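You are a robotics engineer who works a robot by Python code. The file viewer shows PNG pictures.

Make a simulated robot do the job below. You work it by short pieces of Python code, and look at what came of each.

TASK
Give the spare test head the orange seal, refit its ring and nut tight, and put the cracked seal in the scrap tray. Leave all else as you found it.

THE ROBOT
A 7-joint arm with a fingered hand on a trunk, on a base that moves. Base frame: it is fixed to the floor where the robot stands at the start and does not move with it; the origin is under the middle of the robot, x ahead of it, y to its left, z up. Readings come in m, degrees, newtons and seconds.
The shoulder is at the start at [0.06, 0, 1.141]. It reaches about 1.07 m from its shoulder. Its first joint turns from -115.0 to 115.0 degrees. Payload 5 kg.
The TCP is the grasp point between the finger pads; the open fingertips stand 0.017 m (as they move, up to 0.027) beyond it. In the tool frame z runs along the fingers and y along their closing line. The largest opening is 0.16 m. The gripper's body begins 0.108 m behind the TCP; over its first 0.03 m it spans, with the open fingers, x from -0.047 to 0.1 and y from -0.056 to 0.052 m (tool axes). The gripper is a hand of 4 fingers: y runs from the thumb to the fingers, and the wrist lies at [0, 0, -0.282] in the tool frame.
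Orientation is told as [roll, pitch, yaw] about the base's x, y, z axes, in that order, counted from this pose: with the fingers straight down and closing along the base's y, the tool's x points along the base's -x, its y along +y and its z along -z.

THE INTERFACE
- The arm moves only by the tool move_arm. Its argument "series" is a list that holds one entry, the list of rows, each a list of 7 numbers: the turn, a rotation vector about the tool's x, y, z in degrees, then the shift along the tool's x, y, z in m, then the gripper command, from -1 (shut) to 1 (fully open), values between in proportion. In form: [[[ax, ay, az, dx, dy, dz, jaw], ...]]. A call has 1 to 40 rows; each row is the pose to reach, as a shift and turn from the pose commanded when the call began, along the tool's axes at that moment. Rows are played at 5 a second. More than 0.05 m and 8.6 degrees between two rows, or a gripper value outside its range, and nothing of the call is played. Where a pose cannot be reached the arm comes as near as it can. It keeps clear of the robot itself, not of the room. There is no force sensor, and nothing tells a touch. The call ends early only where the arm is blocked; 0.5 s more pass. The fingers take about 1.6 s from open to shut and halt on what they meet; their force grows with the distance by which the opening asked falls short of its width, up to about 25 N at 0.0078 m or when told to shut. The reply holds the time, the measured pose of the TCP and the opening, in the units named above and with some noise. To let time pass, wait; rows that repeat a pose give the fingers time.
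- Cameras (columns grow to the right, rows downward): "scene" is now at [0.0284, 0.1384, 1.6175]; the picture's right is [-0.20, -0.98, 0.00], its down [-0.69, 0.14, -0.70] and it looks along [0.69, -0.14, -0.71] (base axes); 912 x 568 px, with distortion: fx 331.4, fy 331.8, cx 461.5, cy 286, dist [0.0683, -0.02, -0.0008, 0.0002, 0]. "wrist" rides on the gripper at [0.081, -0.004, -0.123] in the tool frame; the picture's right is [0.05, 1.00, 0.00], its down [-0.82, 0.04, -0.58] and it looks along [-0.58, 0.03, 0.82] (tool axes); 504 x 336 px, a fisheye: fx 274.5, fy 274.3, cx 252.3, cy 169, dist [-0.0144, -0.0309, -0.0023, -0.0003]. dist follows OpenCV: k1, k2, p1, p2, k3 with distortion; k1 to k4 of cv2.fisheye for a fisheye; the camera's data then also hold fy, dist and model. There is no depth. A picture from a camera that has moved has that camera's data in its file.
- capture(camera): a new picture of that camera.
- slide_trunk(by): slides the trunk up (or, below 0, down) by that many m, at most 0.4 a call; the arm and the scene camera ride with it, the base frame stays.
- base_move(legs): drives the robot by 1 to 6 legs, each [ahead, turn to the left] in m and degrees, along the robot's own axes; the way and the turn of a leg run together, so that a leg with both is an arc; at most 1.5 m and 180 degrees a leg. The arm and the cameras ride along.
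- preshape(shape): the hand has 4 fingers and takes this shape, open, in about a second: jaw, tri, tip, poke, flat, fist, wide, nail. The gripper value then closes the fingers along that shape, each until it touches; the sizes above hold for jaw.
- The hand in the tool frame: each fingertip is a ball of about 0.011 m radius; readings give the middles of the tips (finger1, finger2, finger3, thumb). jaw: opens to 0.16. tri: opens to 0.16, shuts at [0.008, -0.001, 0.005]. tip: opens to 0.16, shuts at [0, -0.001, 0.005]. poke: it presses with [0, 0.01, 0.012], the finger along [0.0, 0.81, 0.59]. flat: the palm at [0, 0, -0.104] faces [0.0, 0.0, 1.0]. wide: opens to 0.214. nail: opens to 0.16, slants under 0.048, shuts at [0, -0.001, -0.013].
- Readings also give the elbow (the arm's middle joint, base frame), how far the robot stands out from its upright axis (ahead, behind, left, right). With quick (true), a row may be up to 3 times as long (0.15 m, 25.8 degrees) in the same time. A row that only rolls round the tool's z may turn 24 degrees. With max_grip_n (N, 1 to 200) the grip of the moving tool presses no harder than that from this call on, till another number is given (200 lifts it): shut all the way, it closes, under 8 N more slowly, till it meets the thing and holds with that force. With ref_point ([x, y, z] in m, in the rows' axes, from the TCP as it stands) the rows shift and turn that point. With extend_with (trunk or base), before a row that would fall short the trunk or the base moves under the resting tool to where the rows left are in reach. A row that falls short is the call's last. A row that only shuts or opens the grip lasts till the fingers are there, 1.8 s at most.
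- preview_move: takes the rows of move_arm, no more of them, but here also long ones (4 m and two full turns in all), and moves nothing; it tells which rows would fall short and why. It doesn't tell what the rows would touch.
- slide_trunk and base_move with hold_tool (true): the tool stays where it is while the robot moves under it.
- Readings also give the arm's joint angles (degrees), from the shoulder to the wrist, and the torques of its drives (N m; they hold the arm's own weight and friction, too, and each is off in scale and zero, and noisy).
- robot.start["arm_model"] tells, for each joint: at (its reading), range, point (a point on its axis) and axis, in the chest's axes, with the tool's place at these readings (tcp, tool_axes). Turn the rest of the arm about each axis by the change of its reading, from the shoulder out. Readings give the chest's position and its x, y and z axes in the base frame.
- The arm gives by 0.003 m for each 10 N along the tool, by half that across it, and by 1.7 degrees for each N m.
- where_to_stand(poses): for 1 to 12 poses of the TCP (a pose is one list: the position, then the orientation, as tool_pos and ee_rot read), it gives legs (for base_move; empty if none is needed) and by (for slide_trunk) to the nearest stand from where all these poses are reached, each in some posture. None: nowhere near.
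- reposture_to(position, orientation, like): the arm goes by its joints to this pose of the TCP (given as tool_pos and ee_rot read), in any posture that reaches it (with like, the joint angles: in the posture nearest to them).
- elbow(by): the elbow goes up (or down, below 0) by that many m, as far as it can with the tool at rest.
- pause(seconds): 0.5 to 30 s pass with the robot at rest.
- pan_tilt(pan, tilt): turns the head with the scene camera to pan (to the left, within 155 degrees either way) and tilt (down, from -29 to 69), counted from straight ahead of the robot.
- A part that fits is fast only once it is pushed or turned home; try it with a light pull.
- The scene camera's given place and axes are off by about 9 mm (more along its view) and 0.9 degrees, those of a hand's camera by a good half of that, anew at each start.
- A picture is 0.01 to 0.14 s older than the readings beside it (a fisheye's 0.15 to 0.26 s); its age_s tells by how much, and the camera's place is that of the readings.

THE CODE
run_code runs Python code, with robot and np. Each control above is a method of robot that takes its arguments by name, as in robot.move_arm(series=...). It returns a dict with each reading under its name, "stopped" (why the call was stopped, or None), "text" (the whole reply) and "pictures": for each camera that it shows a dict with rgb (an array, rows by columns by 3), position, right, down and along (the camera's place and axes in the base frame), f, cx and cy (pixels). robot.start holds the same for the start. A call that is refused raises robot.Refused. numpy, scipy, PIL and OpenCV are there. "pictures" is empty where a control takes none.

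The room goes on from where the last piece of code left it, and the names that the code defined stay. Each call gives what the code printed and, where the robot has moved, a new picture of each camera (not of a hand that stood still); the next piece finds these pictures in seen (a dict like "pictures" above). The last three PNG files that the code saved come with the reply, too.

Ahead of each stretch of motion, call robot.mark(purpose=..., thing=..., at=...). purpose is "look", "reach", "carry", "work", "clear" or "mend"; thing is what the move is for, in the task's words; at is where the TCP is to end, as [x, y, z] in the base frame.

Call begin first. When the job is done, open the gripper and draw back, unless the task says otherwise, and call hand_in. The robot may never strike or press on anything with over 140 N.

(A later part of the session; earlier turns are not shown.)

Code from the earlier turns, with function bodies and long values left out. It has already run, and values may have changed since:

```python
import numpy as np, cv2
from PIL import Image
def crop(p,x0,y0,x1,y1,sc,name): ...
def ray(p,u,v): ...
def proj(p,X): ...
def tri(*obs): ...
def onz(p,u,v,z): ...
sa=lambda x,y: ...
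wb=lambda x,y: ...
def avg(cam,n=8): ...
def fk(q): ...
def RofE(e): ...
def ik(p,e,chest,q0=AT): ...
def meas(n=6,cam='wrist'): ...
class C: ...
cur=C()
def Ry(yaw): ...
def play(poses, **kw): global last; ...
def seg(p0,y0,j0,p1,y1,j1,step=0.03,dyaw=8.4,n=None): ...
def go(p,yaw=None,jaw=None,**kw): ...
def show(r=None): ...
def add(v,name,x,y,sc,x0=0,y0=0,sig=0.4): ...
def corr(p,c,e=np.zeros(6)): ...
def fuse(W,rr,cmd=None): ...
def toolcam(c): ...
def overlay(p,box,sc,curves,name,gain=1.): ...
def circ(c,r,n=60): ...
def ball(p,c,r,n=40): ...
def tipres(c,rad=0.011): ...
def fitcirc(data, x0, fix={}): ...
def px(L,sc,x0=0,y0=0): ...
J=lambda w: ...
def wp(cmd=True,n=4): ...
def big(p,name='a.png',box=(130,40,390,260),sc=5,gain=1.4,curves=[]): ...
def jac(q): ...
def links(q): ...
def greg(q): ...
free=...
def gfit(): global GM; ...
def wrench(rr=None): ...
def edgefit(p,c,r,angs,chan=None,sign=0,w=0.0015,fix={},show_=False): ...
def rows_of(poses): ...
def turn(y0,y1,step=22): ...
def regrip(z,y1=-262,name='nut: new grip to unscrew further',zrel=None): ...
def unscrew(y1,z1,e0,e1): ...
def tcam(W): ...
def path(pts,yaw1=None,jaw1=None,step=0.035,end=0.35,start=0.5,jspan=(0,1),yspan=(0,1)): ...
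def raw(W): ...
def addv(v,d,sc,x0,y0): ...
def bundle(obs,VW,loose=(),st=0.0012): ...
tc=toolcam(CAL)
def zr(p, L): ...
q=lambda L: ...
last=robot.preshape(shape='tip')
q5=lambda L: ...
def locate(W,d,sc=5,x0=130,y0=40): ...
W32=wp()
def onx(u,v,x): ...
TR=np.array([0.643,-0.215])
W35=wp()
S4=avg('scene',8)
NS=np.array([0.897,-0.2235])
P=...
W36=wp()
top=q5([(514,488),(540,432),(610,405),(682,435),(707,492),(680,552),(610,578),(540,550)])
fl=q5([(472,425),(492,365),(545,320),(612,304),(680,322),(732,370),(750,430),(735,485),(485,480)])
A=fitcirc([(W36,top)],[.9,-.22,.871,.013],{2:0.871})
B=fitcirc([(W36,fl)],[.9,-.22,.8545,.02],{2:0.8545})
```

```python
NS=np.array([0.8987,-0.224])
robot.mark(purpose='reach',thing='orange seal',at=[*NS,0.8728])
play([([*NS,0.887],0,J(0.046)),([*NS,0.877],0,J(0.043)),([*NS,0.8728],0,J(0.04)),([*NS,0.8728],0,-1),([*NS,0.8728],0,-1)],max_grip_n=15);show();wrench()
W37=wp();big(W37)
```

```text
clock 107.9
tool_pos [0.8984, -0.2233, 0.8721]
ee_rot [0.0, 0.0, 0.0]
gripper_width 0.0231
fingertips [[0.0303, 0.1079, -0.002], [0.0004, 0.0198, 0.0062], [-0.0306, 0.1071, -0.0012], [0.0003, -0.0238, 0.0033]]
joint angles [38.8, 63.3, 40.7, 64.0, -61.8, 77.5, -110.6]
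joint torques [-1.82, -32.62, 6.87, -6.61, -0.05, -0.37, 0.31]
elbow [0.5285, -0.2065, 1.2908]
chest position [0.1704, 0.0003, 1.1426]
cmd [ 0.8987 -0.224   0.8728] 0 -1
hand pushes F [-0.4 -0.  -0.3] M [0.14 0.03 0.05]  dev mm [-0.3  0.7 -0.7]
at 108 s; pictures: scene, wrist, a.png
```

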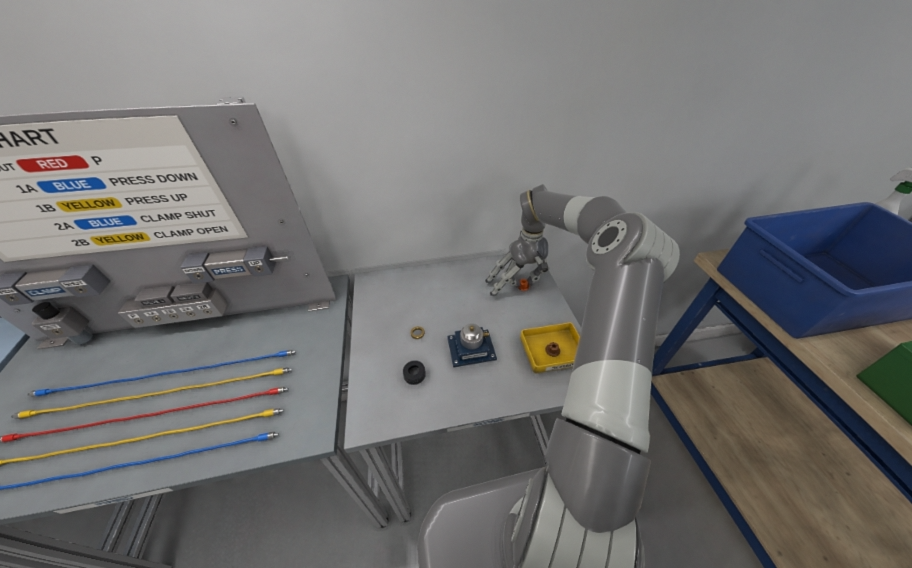

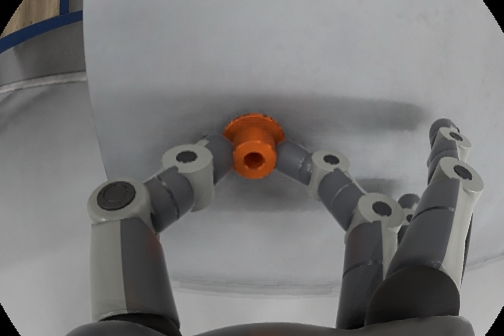

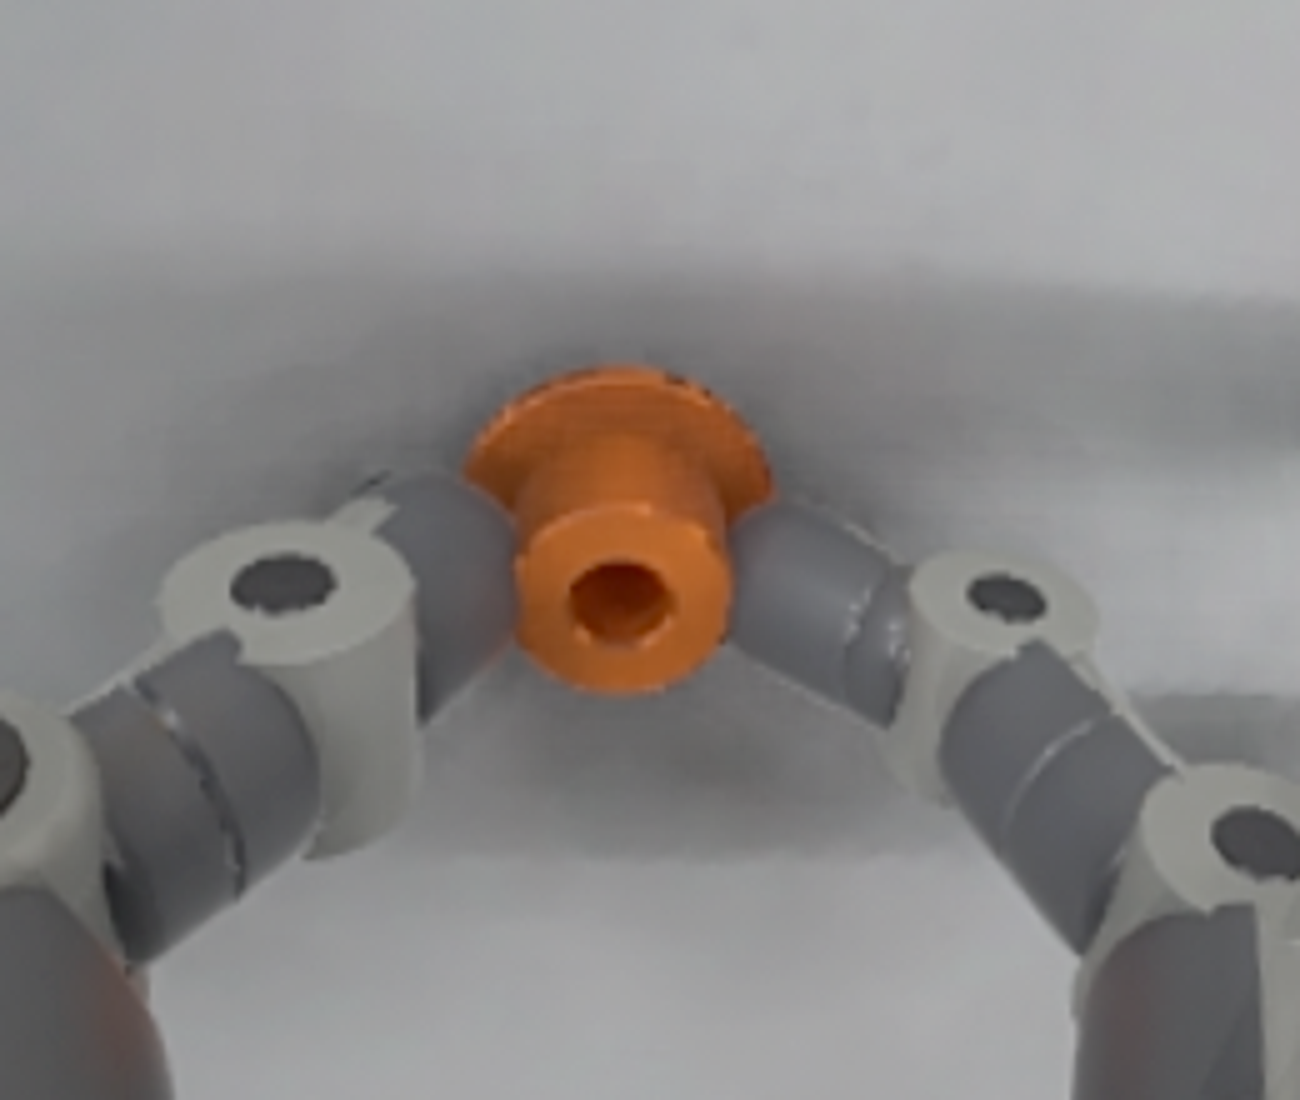

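```python
G=np.array([0.7002,-0.0003])
robot.mark(purpose='carry',thing='orange seal',at=[*G,0.957])
P=path([[*NS,0.895],[0.87,-0.195,0.96],[0.79,-0.105,0.998],[0.715,-0.015,0.998],[*G,0.980]],step=0.035,start=0.35)
play(P+[P[-1]]*2);show();wrench()
W38=wp();big(W38)
```

```text
clock 111.0
tool_pos [0.6995, -0.0004, 0.9799]
ee_rot [-0.2, -0.2, -0.1]
gripper_width 0.0232
fingertips [[0.0295, 0.095, 0.0042], [0.0004, 0.0198, 0.0062], [-0.0296, 0.0954, 0.004], [0.0003, -0.0238, 0.0033]]
joint angles [47.8, 27.9, 57.6, 115.4, -46.7, 61.8, -81.0]
joint torques [-1.46, -16.7, 5.77, -6.79, 0.1, -0.32, 0.4]
elbow [0.3895, -0.1243, 1.4712]
chest position [0.1723, -0.0011, 1.1419]
cmd [ 7.002e-01 -3.000e-04  9.800e-01] 0.0 -1.0
hand pushes F [-0.5  0.2  1.1] M [ 0.21 -0.   -0.04]  dev mm [-0.7 -0.1 -0.1]
at 111 s; pictures: scene, wrist, a.png
```

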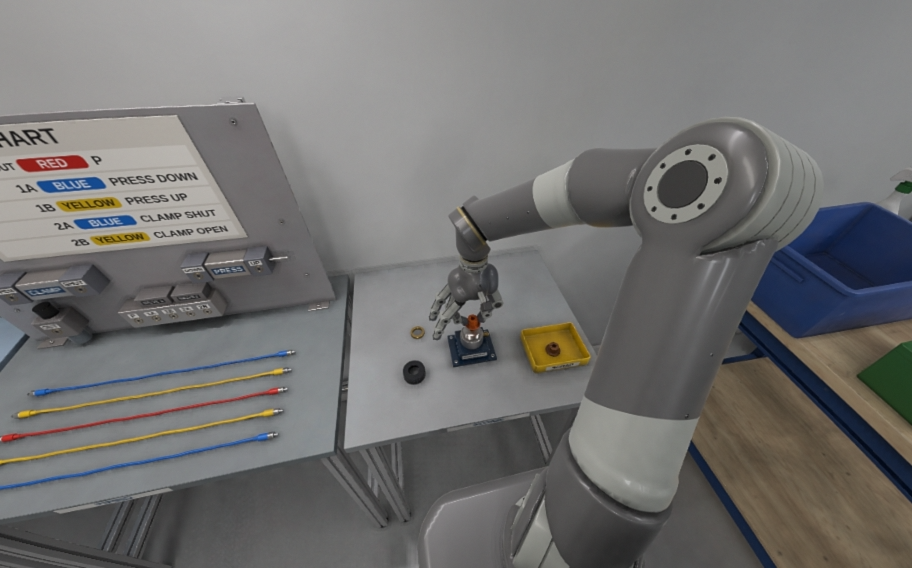

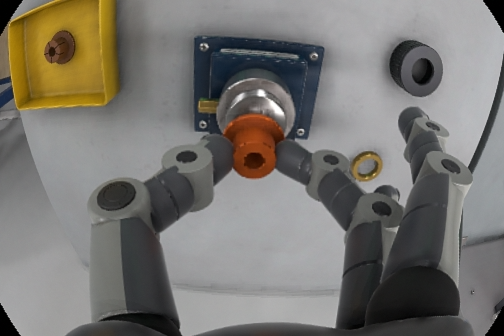

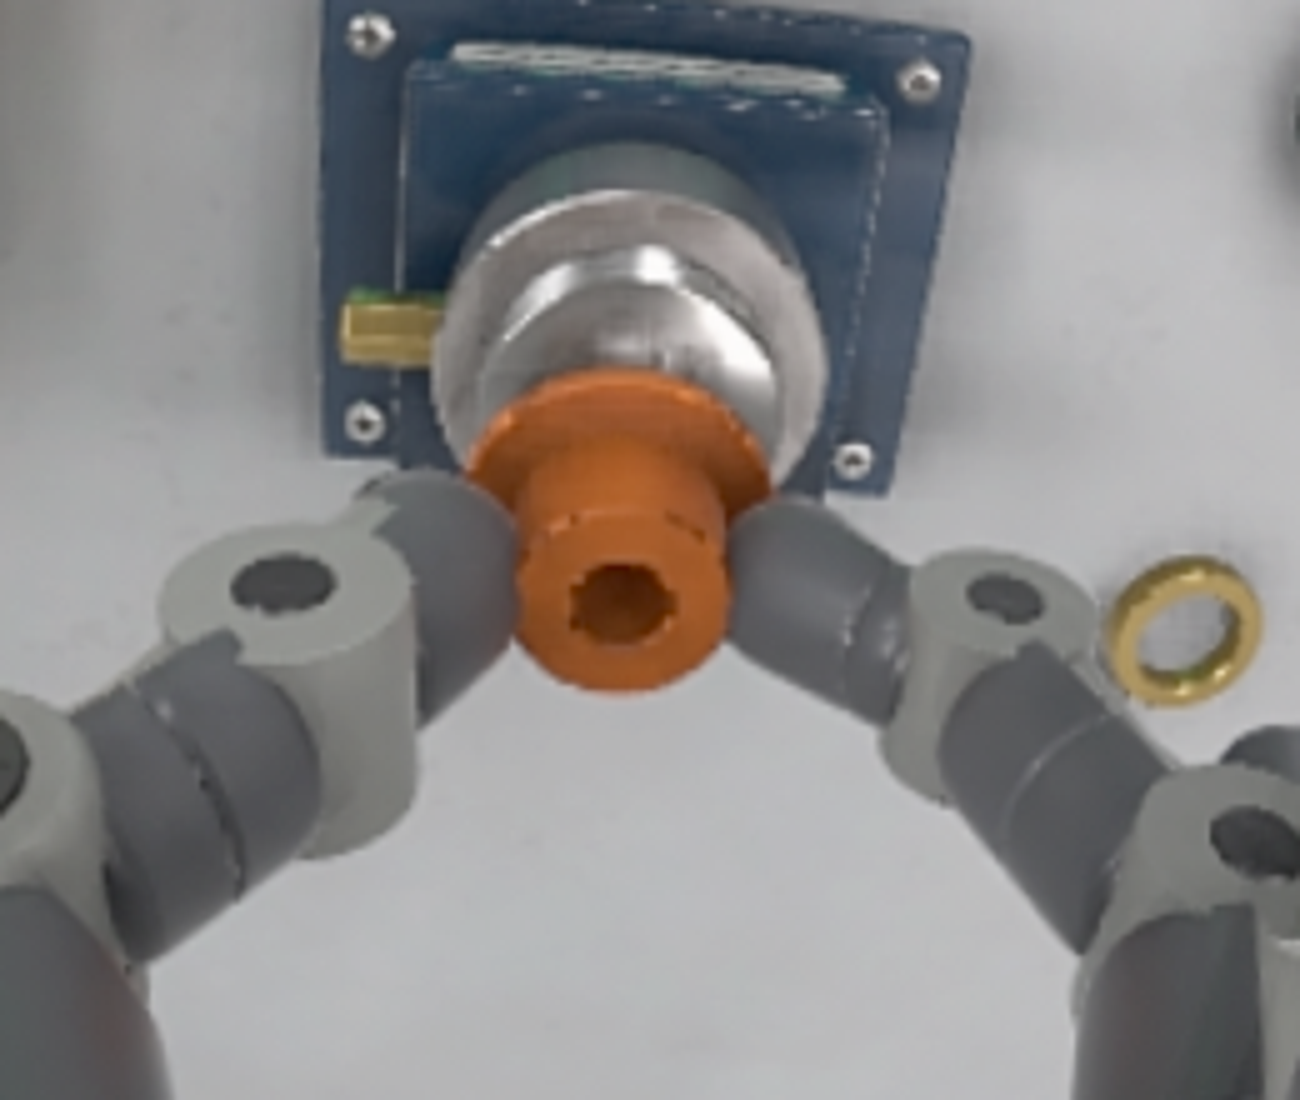

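```python
L32=locate(W32,dict(FR=(334,60),FL=(932,108),BR=(334,476),BL=(858,514)))
L38=locate(W38,dict(FR=(370,35),FL=(918,81),BR=(365,423),BL=(853,460)))
o=q5([(510,590),(535,528),(611,499),(695,530),(722,598),(693,662),(611,691),(530,658)])
print('old top',fitcirc([(L32,o)],[.7,0,.956,.013],{2:0.956}))
print('old flange',fitcirc([(L32,q5([(462,470),(490,420),(545,385),(613,373),(685,388),(742,435),(767,490)]))],[.7,0,.956,.02],{2:0.9395,3:0.02}))
n_=q5([(517,595),(541,532),(621,503),(703,535),(731,602),(702,665),(620,694),(538,660)])
print('new top',fitcirc([(L38,n_)],[.7,0,.956,.013],{2:0.956+0.022}))
print('new flange',fitcirc([(L38,q5([(467,472),(495,422),(550,388),(620,376),(690,391),(748,438),(773,492)]))],[.7,0,.956,.02],{2:0.9395+0.022,3:0.02}))
print('neck top',fitcirc([(L38,q5([(483,385),(510,330),(565,290),(630,279),(700,295),(755,345),(777,405)]))],[.7,0,.935,.022],{2:0.935}))
print('body top',fitcirc([(L38,q5([(432,375),(455,290),(530,218),(630,190),(730,217),(805,295),(828,380),(805,460),(450,445)]))],[.7,0,.935,.022],{2:0.9195}))
print('body top32',fitcirc([(L32,q5([(398,440),(425,345),(510,268),(615,239),(725,268),(808,350),(836,440)]))],[.7,0,.935,.022],{2:0.9195}))
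```

```text
tool by vision [0.6995 0.0017 0.9587] dev from cmd [ -0.7   2.  -21.3] rot [-0.    0.02 -0.01] res [-0.5 -0.6  0.   1.   0.2  0.3  0.3 -0.8]
tool by vision [ 6.998e-01 -2.000e-04  9.813e-01] dev from cmd [-0.4  0.1  1.3] rot [-0.01  0.02  0.03] res [-0.5 -0.2  0.3  0.9 -0.1  0.2  0.2 -0.9]
old top (array([7.007e-01, 4.000e-04, 9.560e-01, 1.290e-02]), np.float64(0.4))
old flange (array([ 6.996e-01, -1.000e-04,  9.395e-01,  2.000e-02]), np.float64(0.2))
new top (array([ 7.018e-01, -6.000e-04,  9.780e-01,  1.300e-02]), np.float64(0.35))
new flange (array([ 0.7005, -0.0014,  0.9615,  0.02  ]), np.float64(0.15))
neck top (array([6.988e-01, 1.000e-04, 9.350e-01, 2.110e-02]), np.float64(0.11))
body top (array([7.004e-01, 7.000e-04, 9.195e-01, 3.020e-02]), np.float64(0.26))
body top32 (array([7.001e-01, 6.000e-04, 9.195e-01, 3.010e-02]), np.float64(0.26))
at 111 s; pictures: none, as the robot has not moved
```

```python
G=np.array([0.6999,0.0007])
robot.mark(purpose='carry',thing='orange seal',at=[*G,0.957])
play([([*G,z],0,-1) for z in (0.976,0.972,0.969,0.966,0.963,0.963)]);show();w=wrench()
W39=wp();big(W39)
```

```text
clock 112.3
tool_pos [0.7006, 0.001, 0.9632]
ee_rot [-0.1, -0.1, 0.0]
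gripper_width 0.0232
fingertips [[0.0295, 0.095, 0.0042], [0.0004, 0.0198, 0.0062], [-0.0296, 0.0954, 0.004], [0.0003, -0.0238, 0.0033]]
joint angles [46.2, 29.5, 55.9, 116.1, -47.9, 59.6, -78.6]
joint torques [-1.59, -17.57, 5.31, -6.59, -0.04, -0.46, 0.44]
elbow [0.3994, -0.1284, 1.4681]
chest position [0.1724, -0.0011, 1.1419]
cmd [6.999e-01 7.000e-04 9.630e-01] 0 -1
hand pushes F [ 0.2 -0.1  0.3] M [ 0.12 -0.02 -0.08]  dev mm [0.7 0.3 0.2]
at 112 s; pictures: scene, wrist, a.png
```

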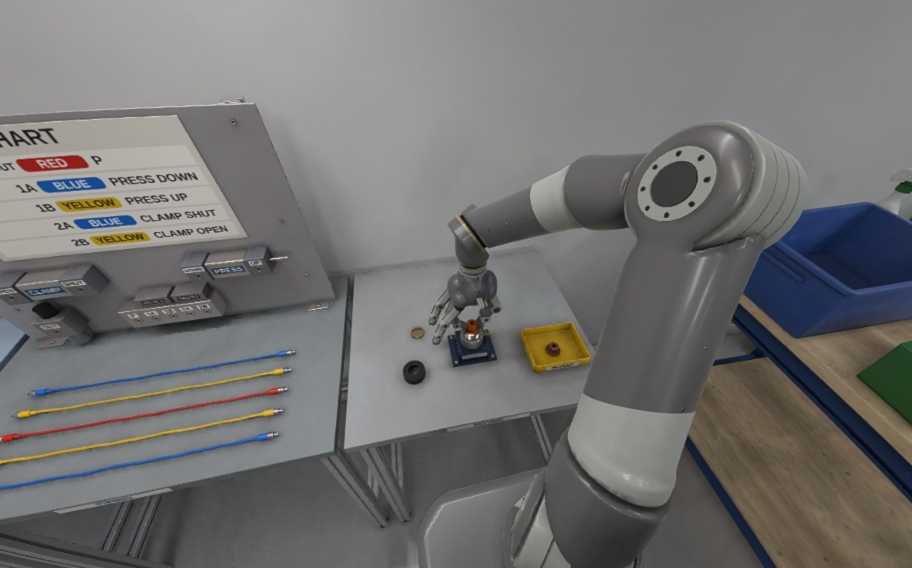

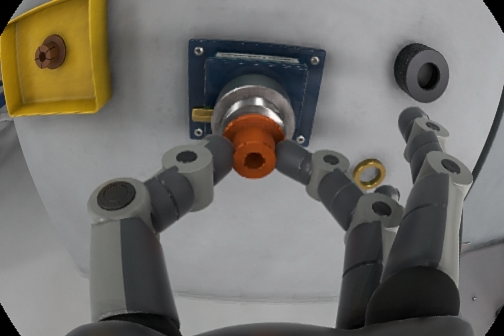

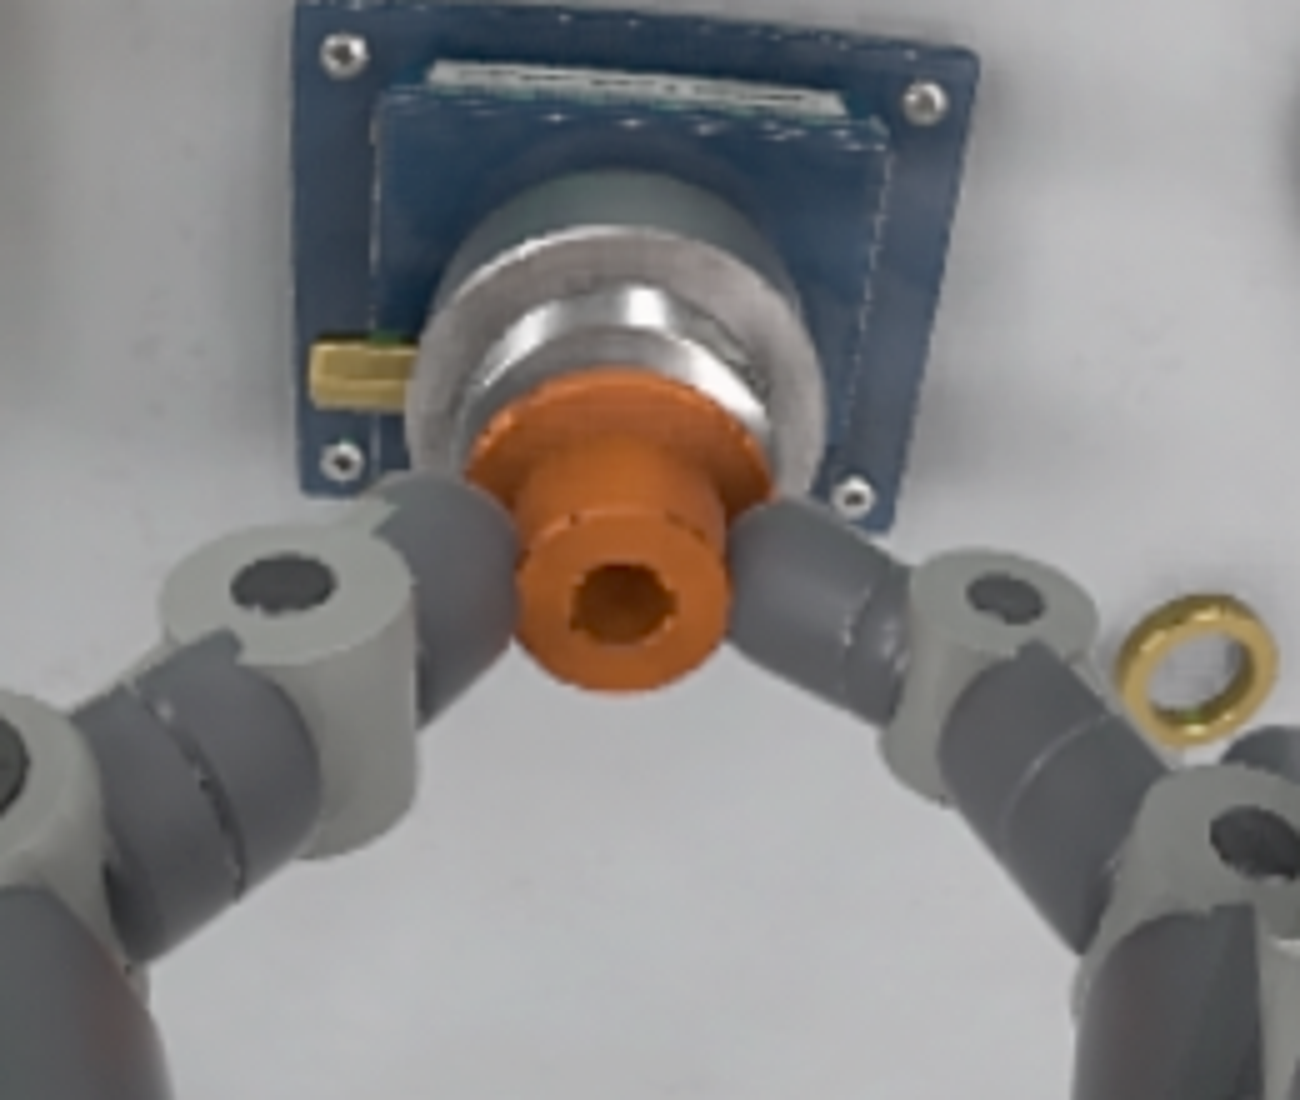

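```python
G=np.array([0.6999,0.0002])
robot.mark(purpose='work',thing='orange seal: press home',at=[*G,0.9555])
play([([*G,z],0,-1) for z in (0.960,0.9575,0.955,0.955)]);show();w=wrench()
W40=wp();big(W40)
```

```text
clock 113.2
tool_pos [0.7006, 0.0002, 0.9558]
ee_rot [-0.1, -0.1, 0.0]
gripper_width 0.0232
fingertips [[0.0295, 0.095, 0.0042], [0.0004, 0.0198, 0.0062], [-0.0296, 0.0954, 0.004], [0.0003, -0.0238, 0.0033]]
joint angles [45.7, 30.1, 55.3, 116.3, -48.3, 58.7, -78.0]
joint torques [-1.88, -16.89, 5.2, -5.82, 0.07, -0.53, 0.41]
elbow [0.4041, -0.1325, 1.4631]
chest position [0.1721, -0.0011, 1.142]
cmd [6.999e-01 2.000e-04 9.550e-01] 0 -1
hand pushes F [ 0.1  0.3 -2.1] M [ 0.11  0.01 -0.05]  dev mm [0.7 0.  0.8]
at 113 s; pictures: scene, wrist, a.png
```

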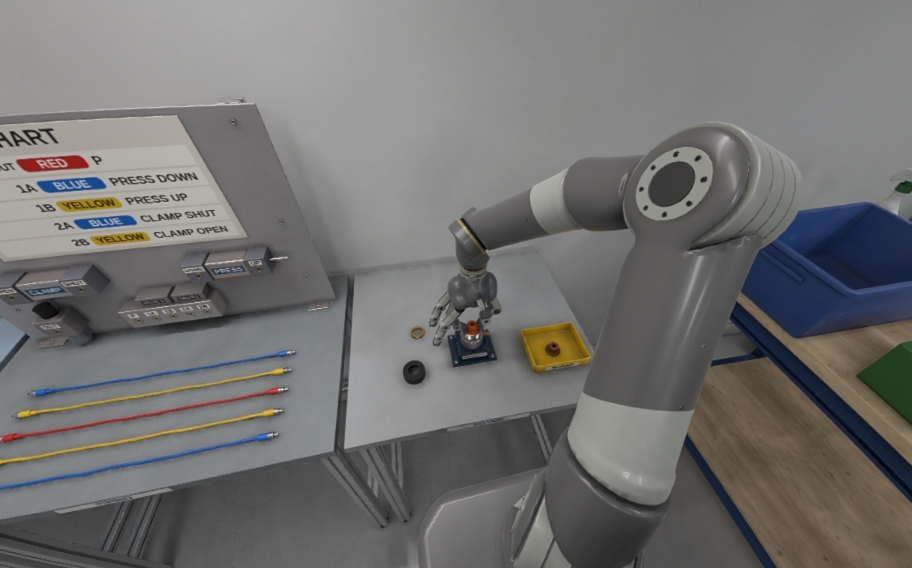

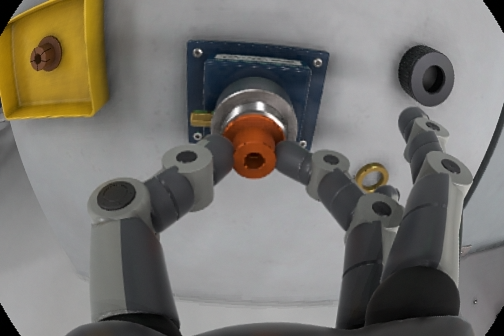

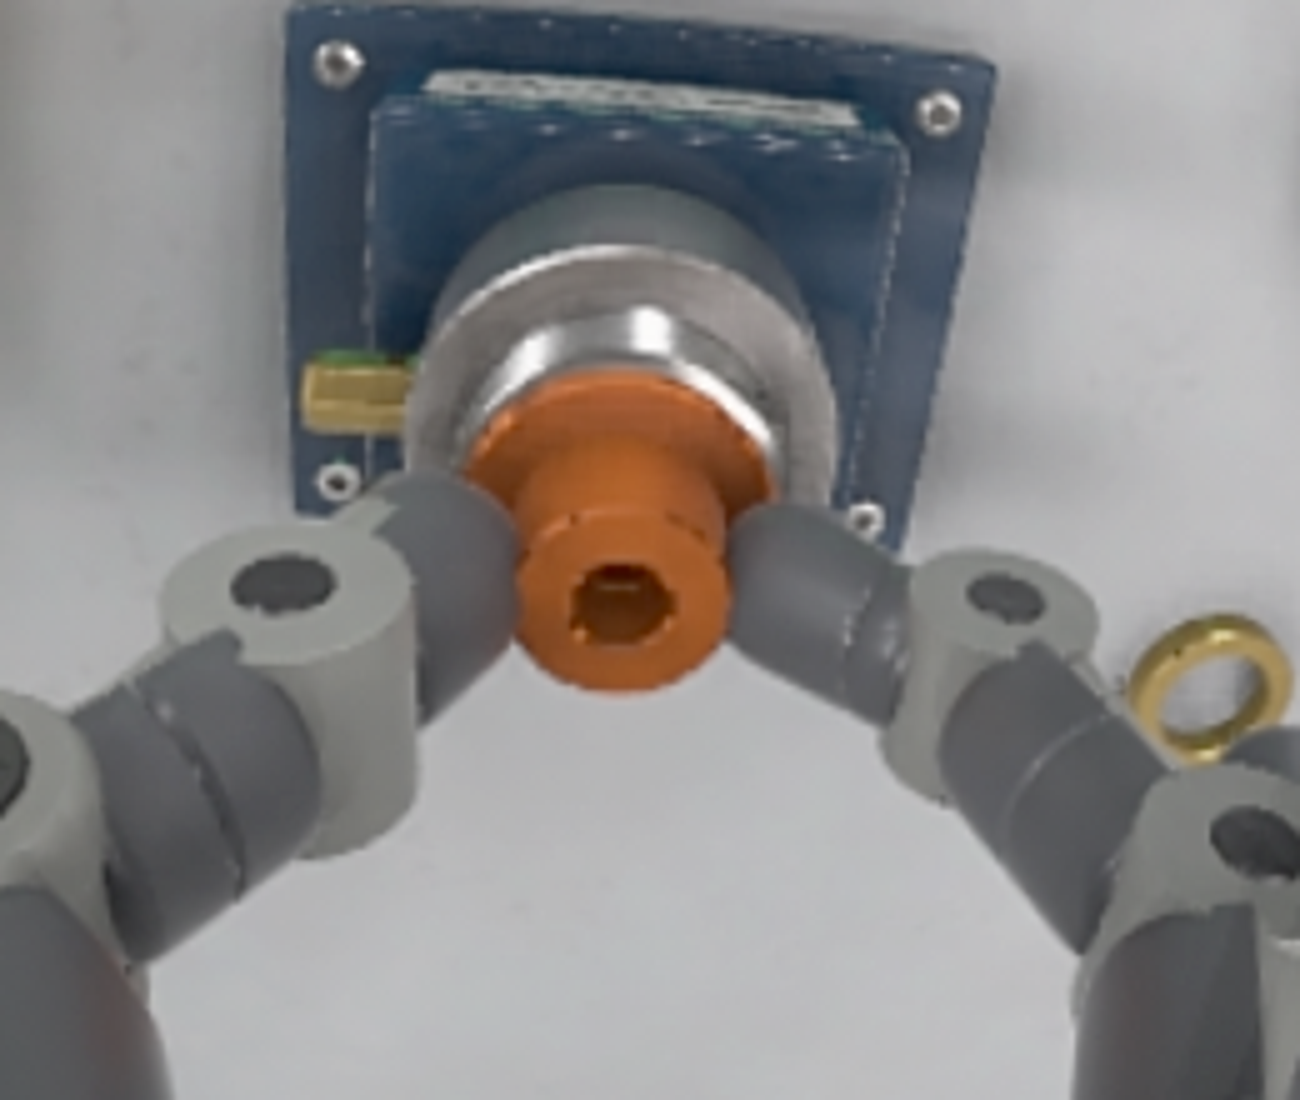

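```python
for W,L in ((L38,[(1107,640),(1200,557),(1264,625),(1170,708)]),):
    print('ring',fitcirc([(W,q5([(1112,645),(1135,590),(1200,562),(1250,585),(1264,625),(1235,685),(1170,708),(1125,688)]))],[.785,.14,.857,.02],{2:0.857,3:0.02}))
print('ring in hand at release',fitcirc([(tc,q5([(448,592),(470,515),(535,462),(618,446),(705,465),(768,520),(791,598),(765,672),(700,725),(618,743),(530,722),(468,665)]))],[0,0,0,0.02],{2:0.002,3:0.02}))
play([([*G,0.953],0,-1),([*G,0.953],0,-1)]);wrench()
robot.mark(purpose='clear',thing='orange seal',at=[*G,0.985])
play([([*G,0.956],0,-1),([*G,0.9565],0,J(0.03)),([*G,0.9565],0,J(0.042)),([*G,0.968],0,J(0.046)),([*G,0.985],0,J(0.05))]);
W41=wp();big(W41,'b.png')
RING=np.array([0.7855,0.139])
robot.mark(purpose='reach',thing='ring',at=[*RING,0.86])
play(path([[0.73,0.05,0.995],[0.775,0.125,0.955],[*RING,0.905]],step=0.035,start=0.7));show()
last=robot.preshape(shape='nail');cur.jaw=1;show()
W42=wp();big(W42)
```

```text
ring (array([0.7848, 0.1404, 0.857 , 0.02  ]), np.float64(1.34))
ring in hand at release (array([-0.0013, -0.0009,  0.002 ,  0.02  ]), np.float64(0.36))
hand pushes F [ 0.5  0.1 -8.7] M [0.16 0.1  0.09]  dev mm [0.8 0.1 2.5]
clock 117.9
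tool_pos [0.7856, 0.1403, 0.9051]
ee_rot [-0.1, 0.1, -0.2]
gripper_width 0.0505
fingertips [[0.03, 0.1241, -0.0146], [0.0006, 0.0345, 0.0059], [-0.0302, 0.1242, -0.0153], [-0.0008, -0.0369, 0.0041]]
joint angles [19.7, 46.5, 47.4, 97.4, -58.3, 64.4, -64.0]
joint torques [-2.02, -25.54, 7.11, -5.74, -0.09, -0.44, 0.38]
elbow [0.5206, -0.0738, 1.3872]
chest position [0.1703, 0.0002, 1.1406]
cmd [0.7855 0.139  0.905 ] 0.0 -0.375
clock 118.8
tool_pos [0.7856, 0.1401, 0.9053]
ee_rot [0.0, 0.1, -0.1]
gripper_width 0.1599
fingertips [[0.03, 0.1241, -0.0146], [0.0002, 0.0889, 0.0071], [-0.0302, 0.1242, -0.0153], [-0.0005, -0.0887, 0.005]]
joint angles [19.8, 46.4, 47.5, 97.5, -58.3, 64.3, -63.9]
joint torques [-2.02, -24.91, 7.85, -6.05, -0.05, -0.46, 0.39]
elbow [0.5206, -0.0738, 1.3872]
chest position [0.1705, 0.0002, 1.1406]
cmd [0.7855 0.139  0.905 ] 0.0 1
at 119 s; pictures: scene, wrist, b.png, a.png
```

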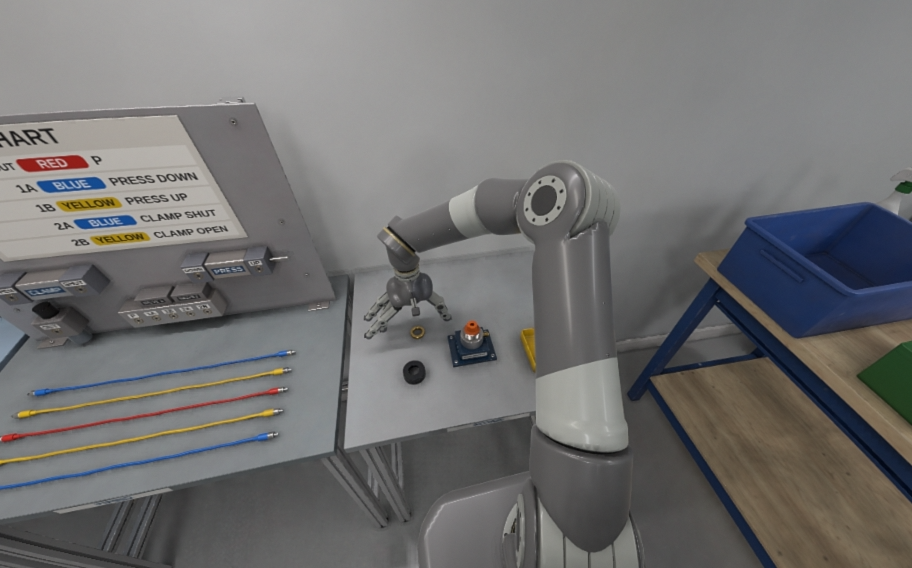

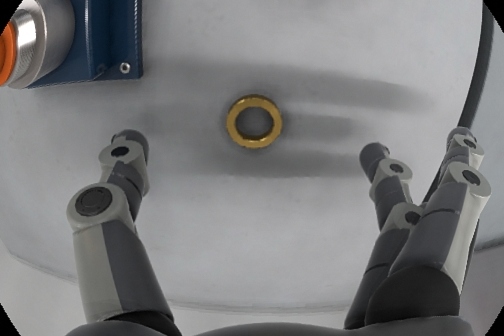

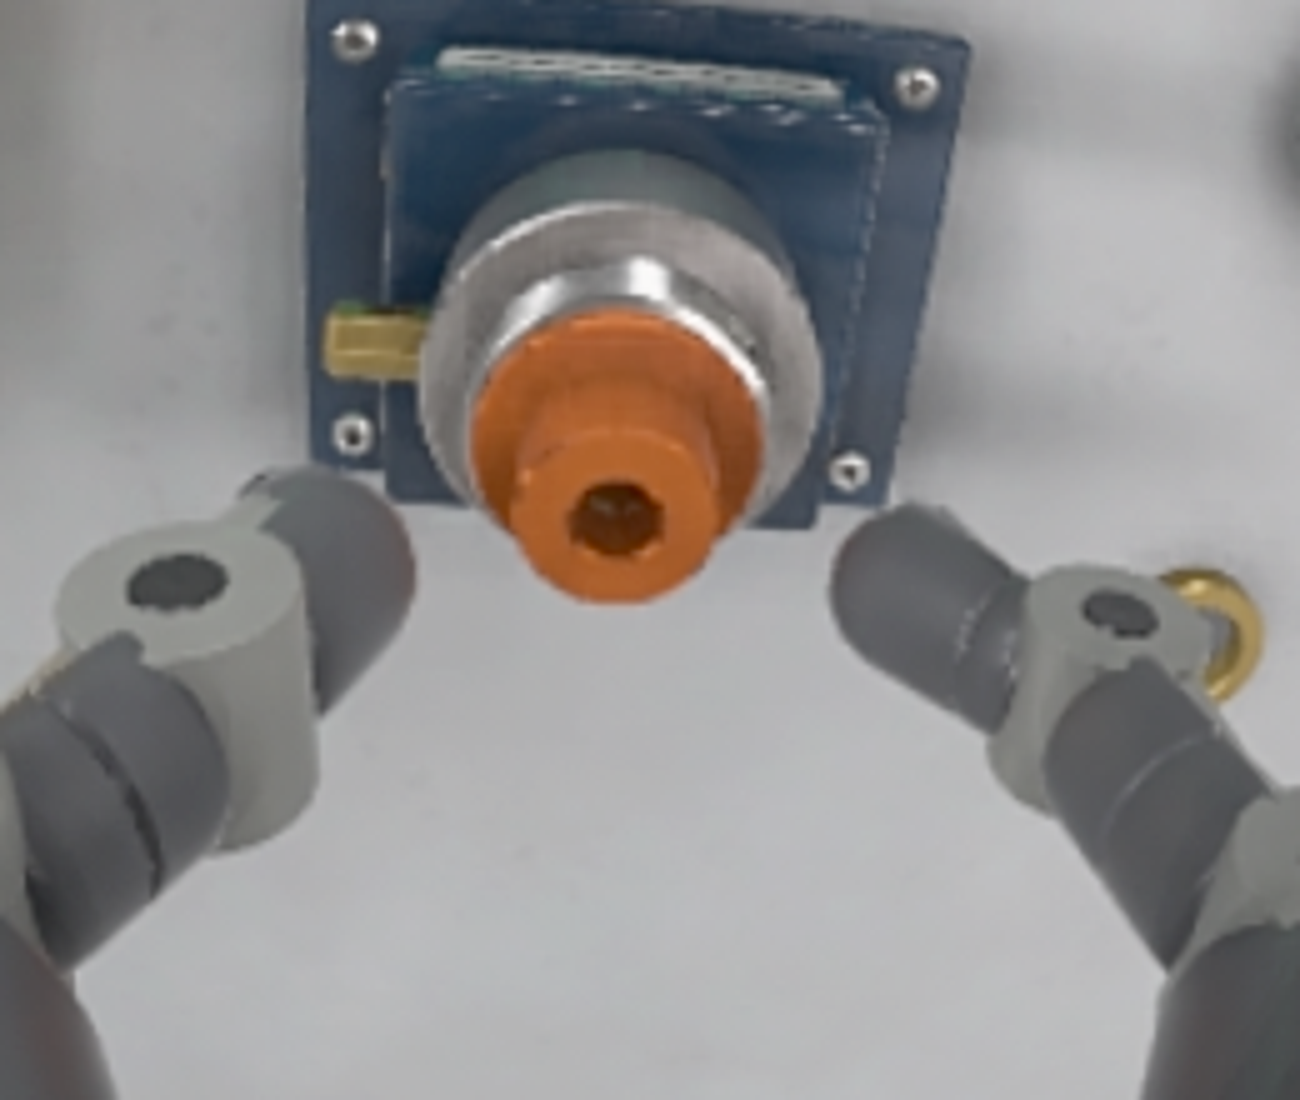

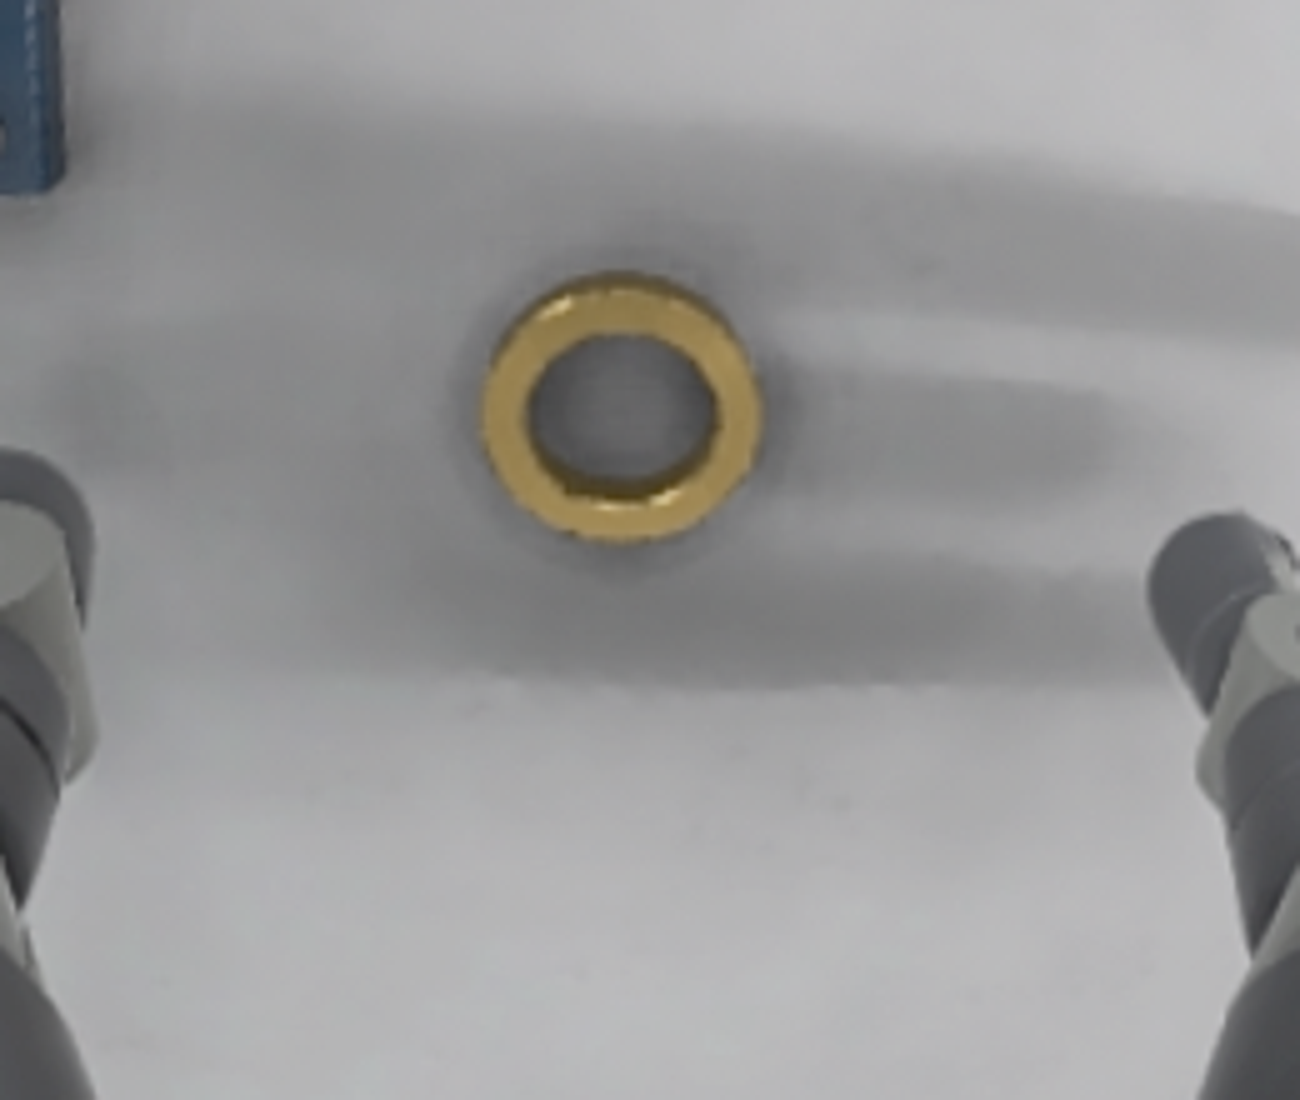

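```python
A=fitcirc([(W42,q5([(481,412),(502,345),(555,298),(622,285),(690,300),(742,348),(763,418),(742,485),(690,530),(620,546),(550,527),(500,478)]))],[.785,.14,.857,.02],{2:0.857});print(A,W42['tp'])
RING=A[0][:2]+(cur.p-W42['tp'])[:2]+[0,0.001];print(RING)
P=path([[*RING,0.877]],jaw1=J(0.048),step=0.006)
play(P+[P[-1]]*4);show();wrench()
W43=wp();big(W43)
```

```text
(array([0.7859, 0.1393, 0.857 , 0.0206]), np.float64(0.31)) [0.78552254 0.13960935 0.9049992 ]
[0.78587746 0.13969065]
clock 121.5
tool_pos [0.7856, 0.1385, 0.8767]
ee_rot [0.0, 0.1, -0.1]
gripper_width 0.0502
fingertips [[0.0301, 0.1219, -0.0112], [-0.0001, 0.034, -0.0123], [-0.0304, 0.12, -0.0114], [0.0001, -0.0383, -0.0085]]
joint angles [18.7, 48.7, 45.7, 97.8, -59.4, 61.4, -61.8]
joint torques [-2.16, -25.28, 7.56, -5.64, 0.06, -0.36, 0.42]
elbow [0.5335, -0.07, 1.3751]
chest position [0.1704, 0.0002, 1.1406]
cmd [0.7859 0.1397 0.877 ] 0.0 -0.3999999999999999
hand pushes F [ 0.2  0.6 -0.5] M [-0.01  0.15 -0.06]  dev mm [-0.3 -1.2 -0.3]
at 121 s; pictures: scene, wrist, a.png
```

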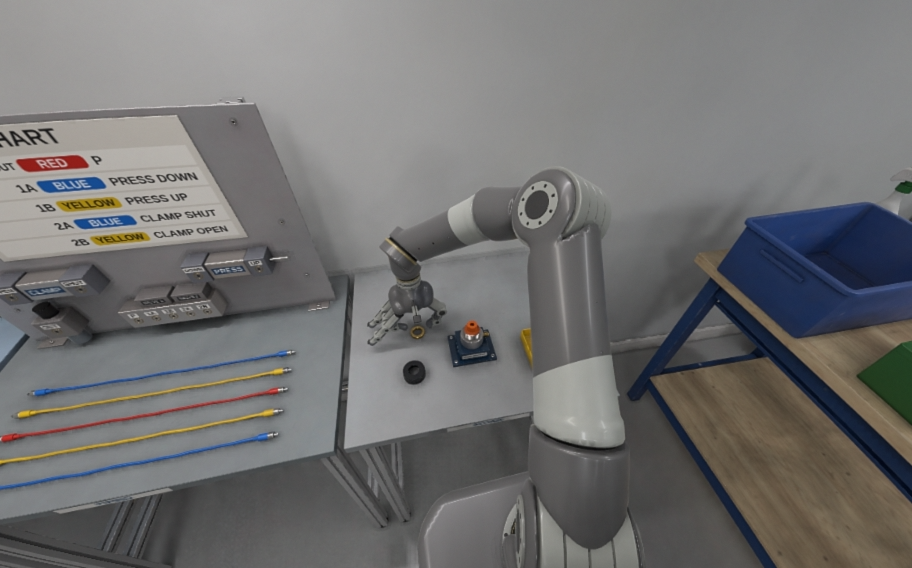

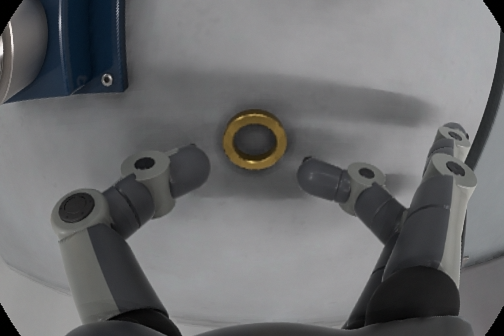

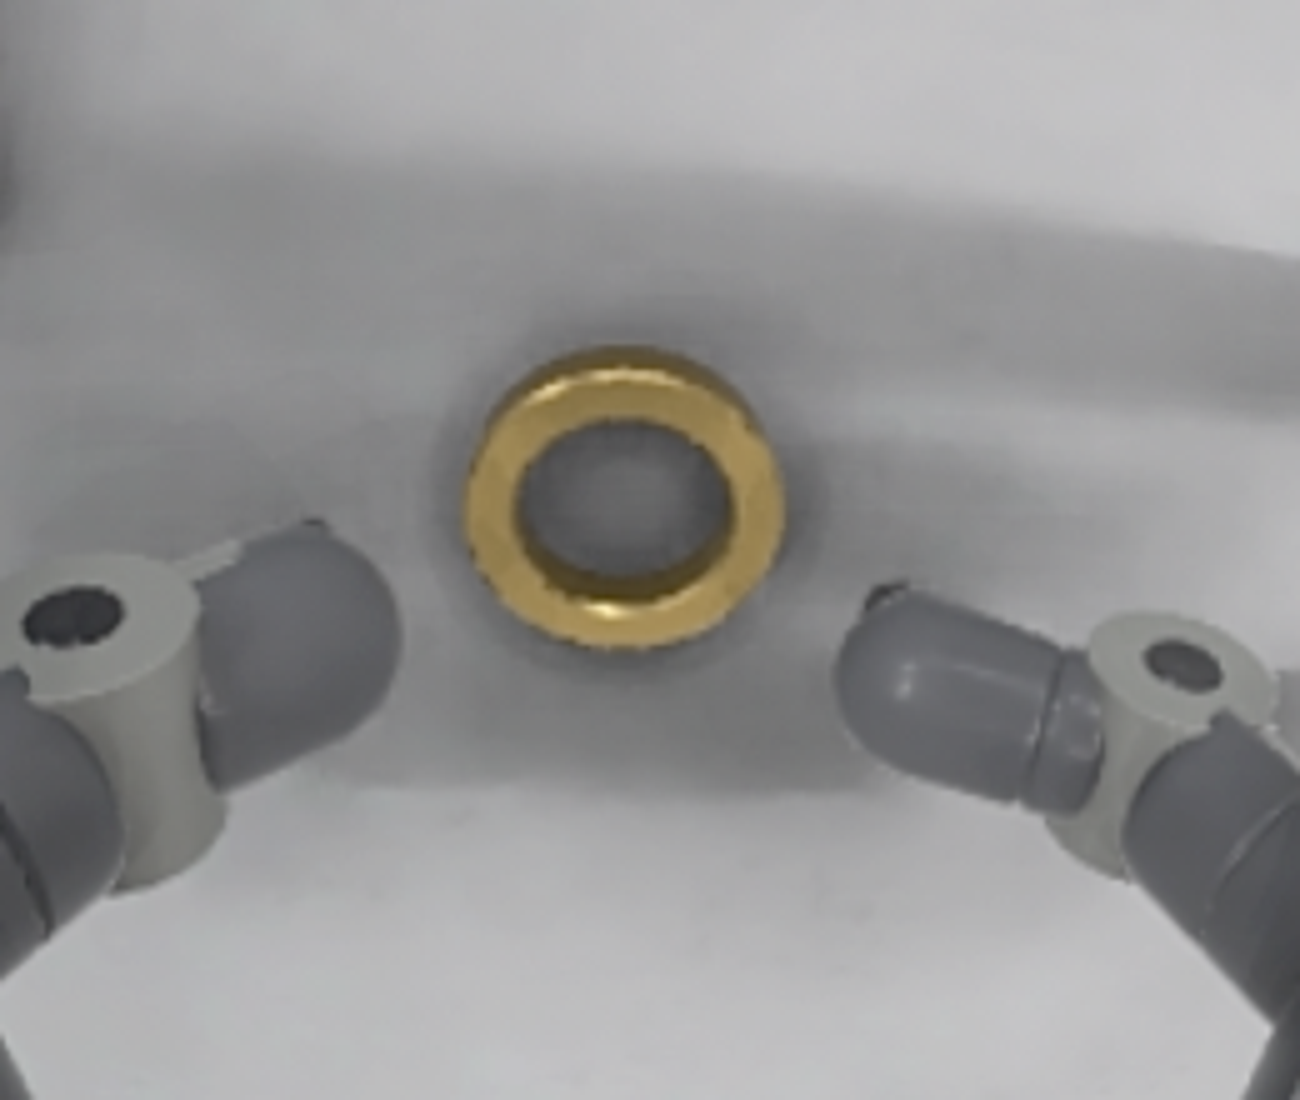

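```python
A=fitcirc([(tc,q5([(465,508),(487,432),(548,380),(626,365),(703,382),(762,436),(786,512),(762,583),(700,634),(624,651),(545,632),(487,578)]))],[0,0,.02,.02],{2:0.0197});print(A)
print(fitcirc([(tc,q5([(513,508),(545,445),(626,418),(705,448),(735,515),(700,578),(622,602),(545,573)]))],[0,0,.02,.02],{2:0.0197}))
RING=np.array([0.7859,0.1400])
play([([*RING,z],0,J(0.048)) for z in (0.869,0.861,0.856,0.853,0.853)]);show();wrench()
W44=wp();big(W44)
```

```text
(array([ 0.0002, -0.0001,  0.0197,  0.0204]), np.float64(0.28))
(array([ 0.0006, -0.0002,  0.0197,  0.0136]), np.float64(0.23))
clock 122.8
tool_pos [0.7858, 0.1398, 0.852]
ee_rot [0.0, 0.1, -0.1]
gripper_width 0.0484
fingertips [[0.0311, 0.1202, -0.0111], [-0.0003, 0.035, -0.0117], [-0.0305, 0.1231, -0.0129], [-0.0002, -0.036, -0.0131]]
joint angles [17.6, 50.7, 44.1, 97.9, -60.3, 58.9, -59.8]
joint torques [-1.3, -25.5, 8.03, -4.81, -0.05, -0.43, 0.44]
elbow [0.5413, -0.0737, 1.3642]
chest position [0.1704, 0.0002, 1.1406]
cmd [0.7859 0.14   0.853 ] 0 -0.4
hand pushes F [-0.2  0.  -0.7] M [ 0.09 -0.05 -0.07]  dev mm [-0.1 -0.2 -1. ]
at 123 s; pictures: scene, wrist, a.png
```

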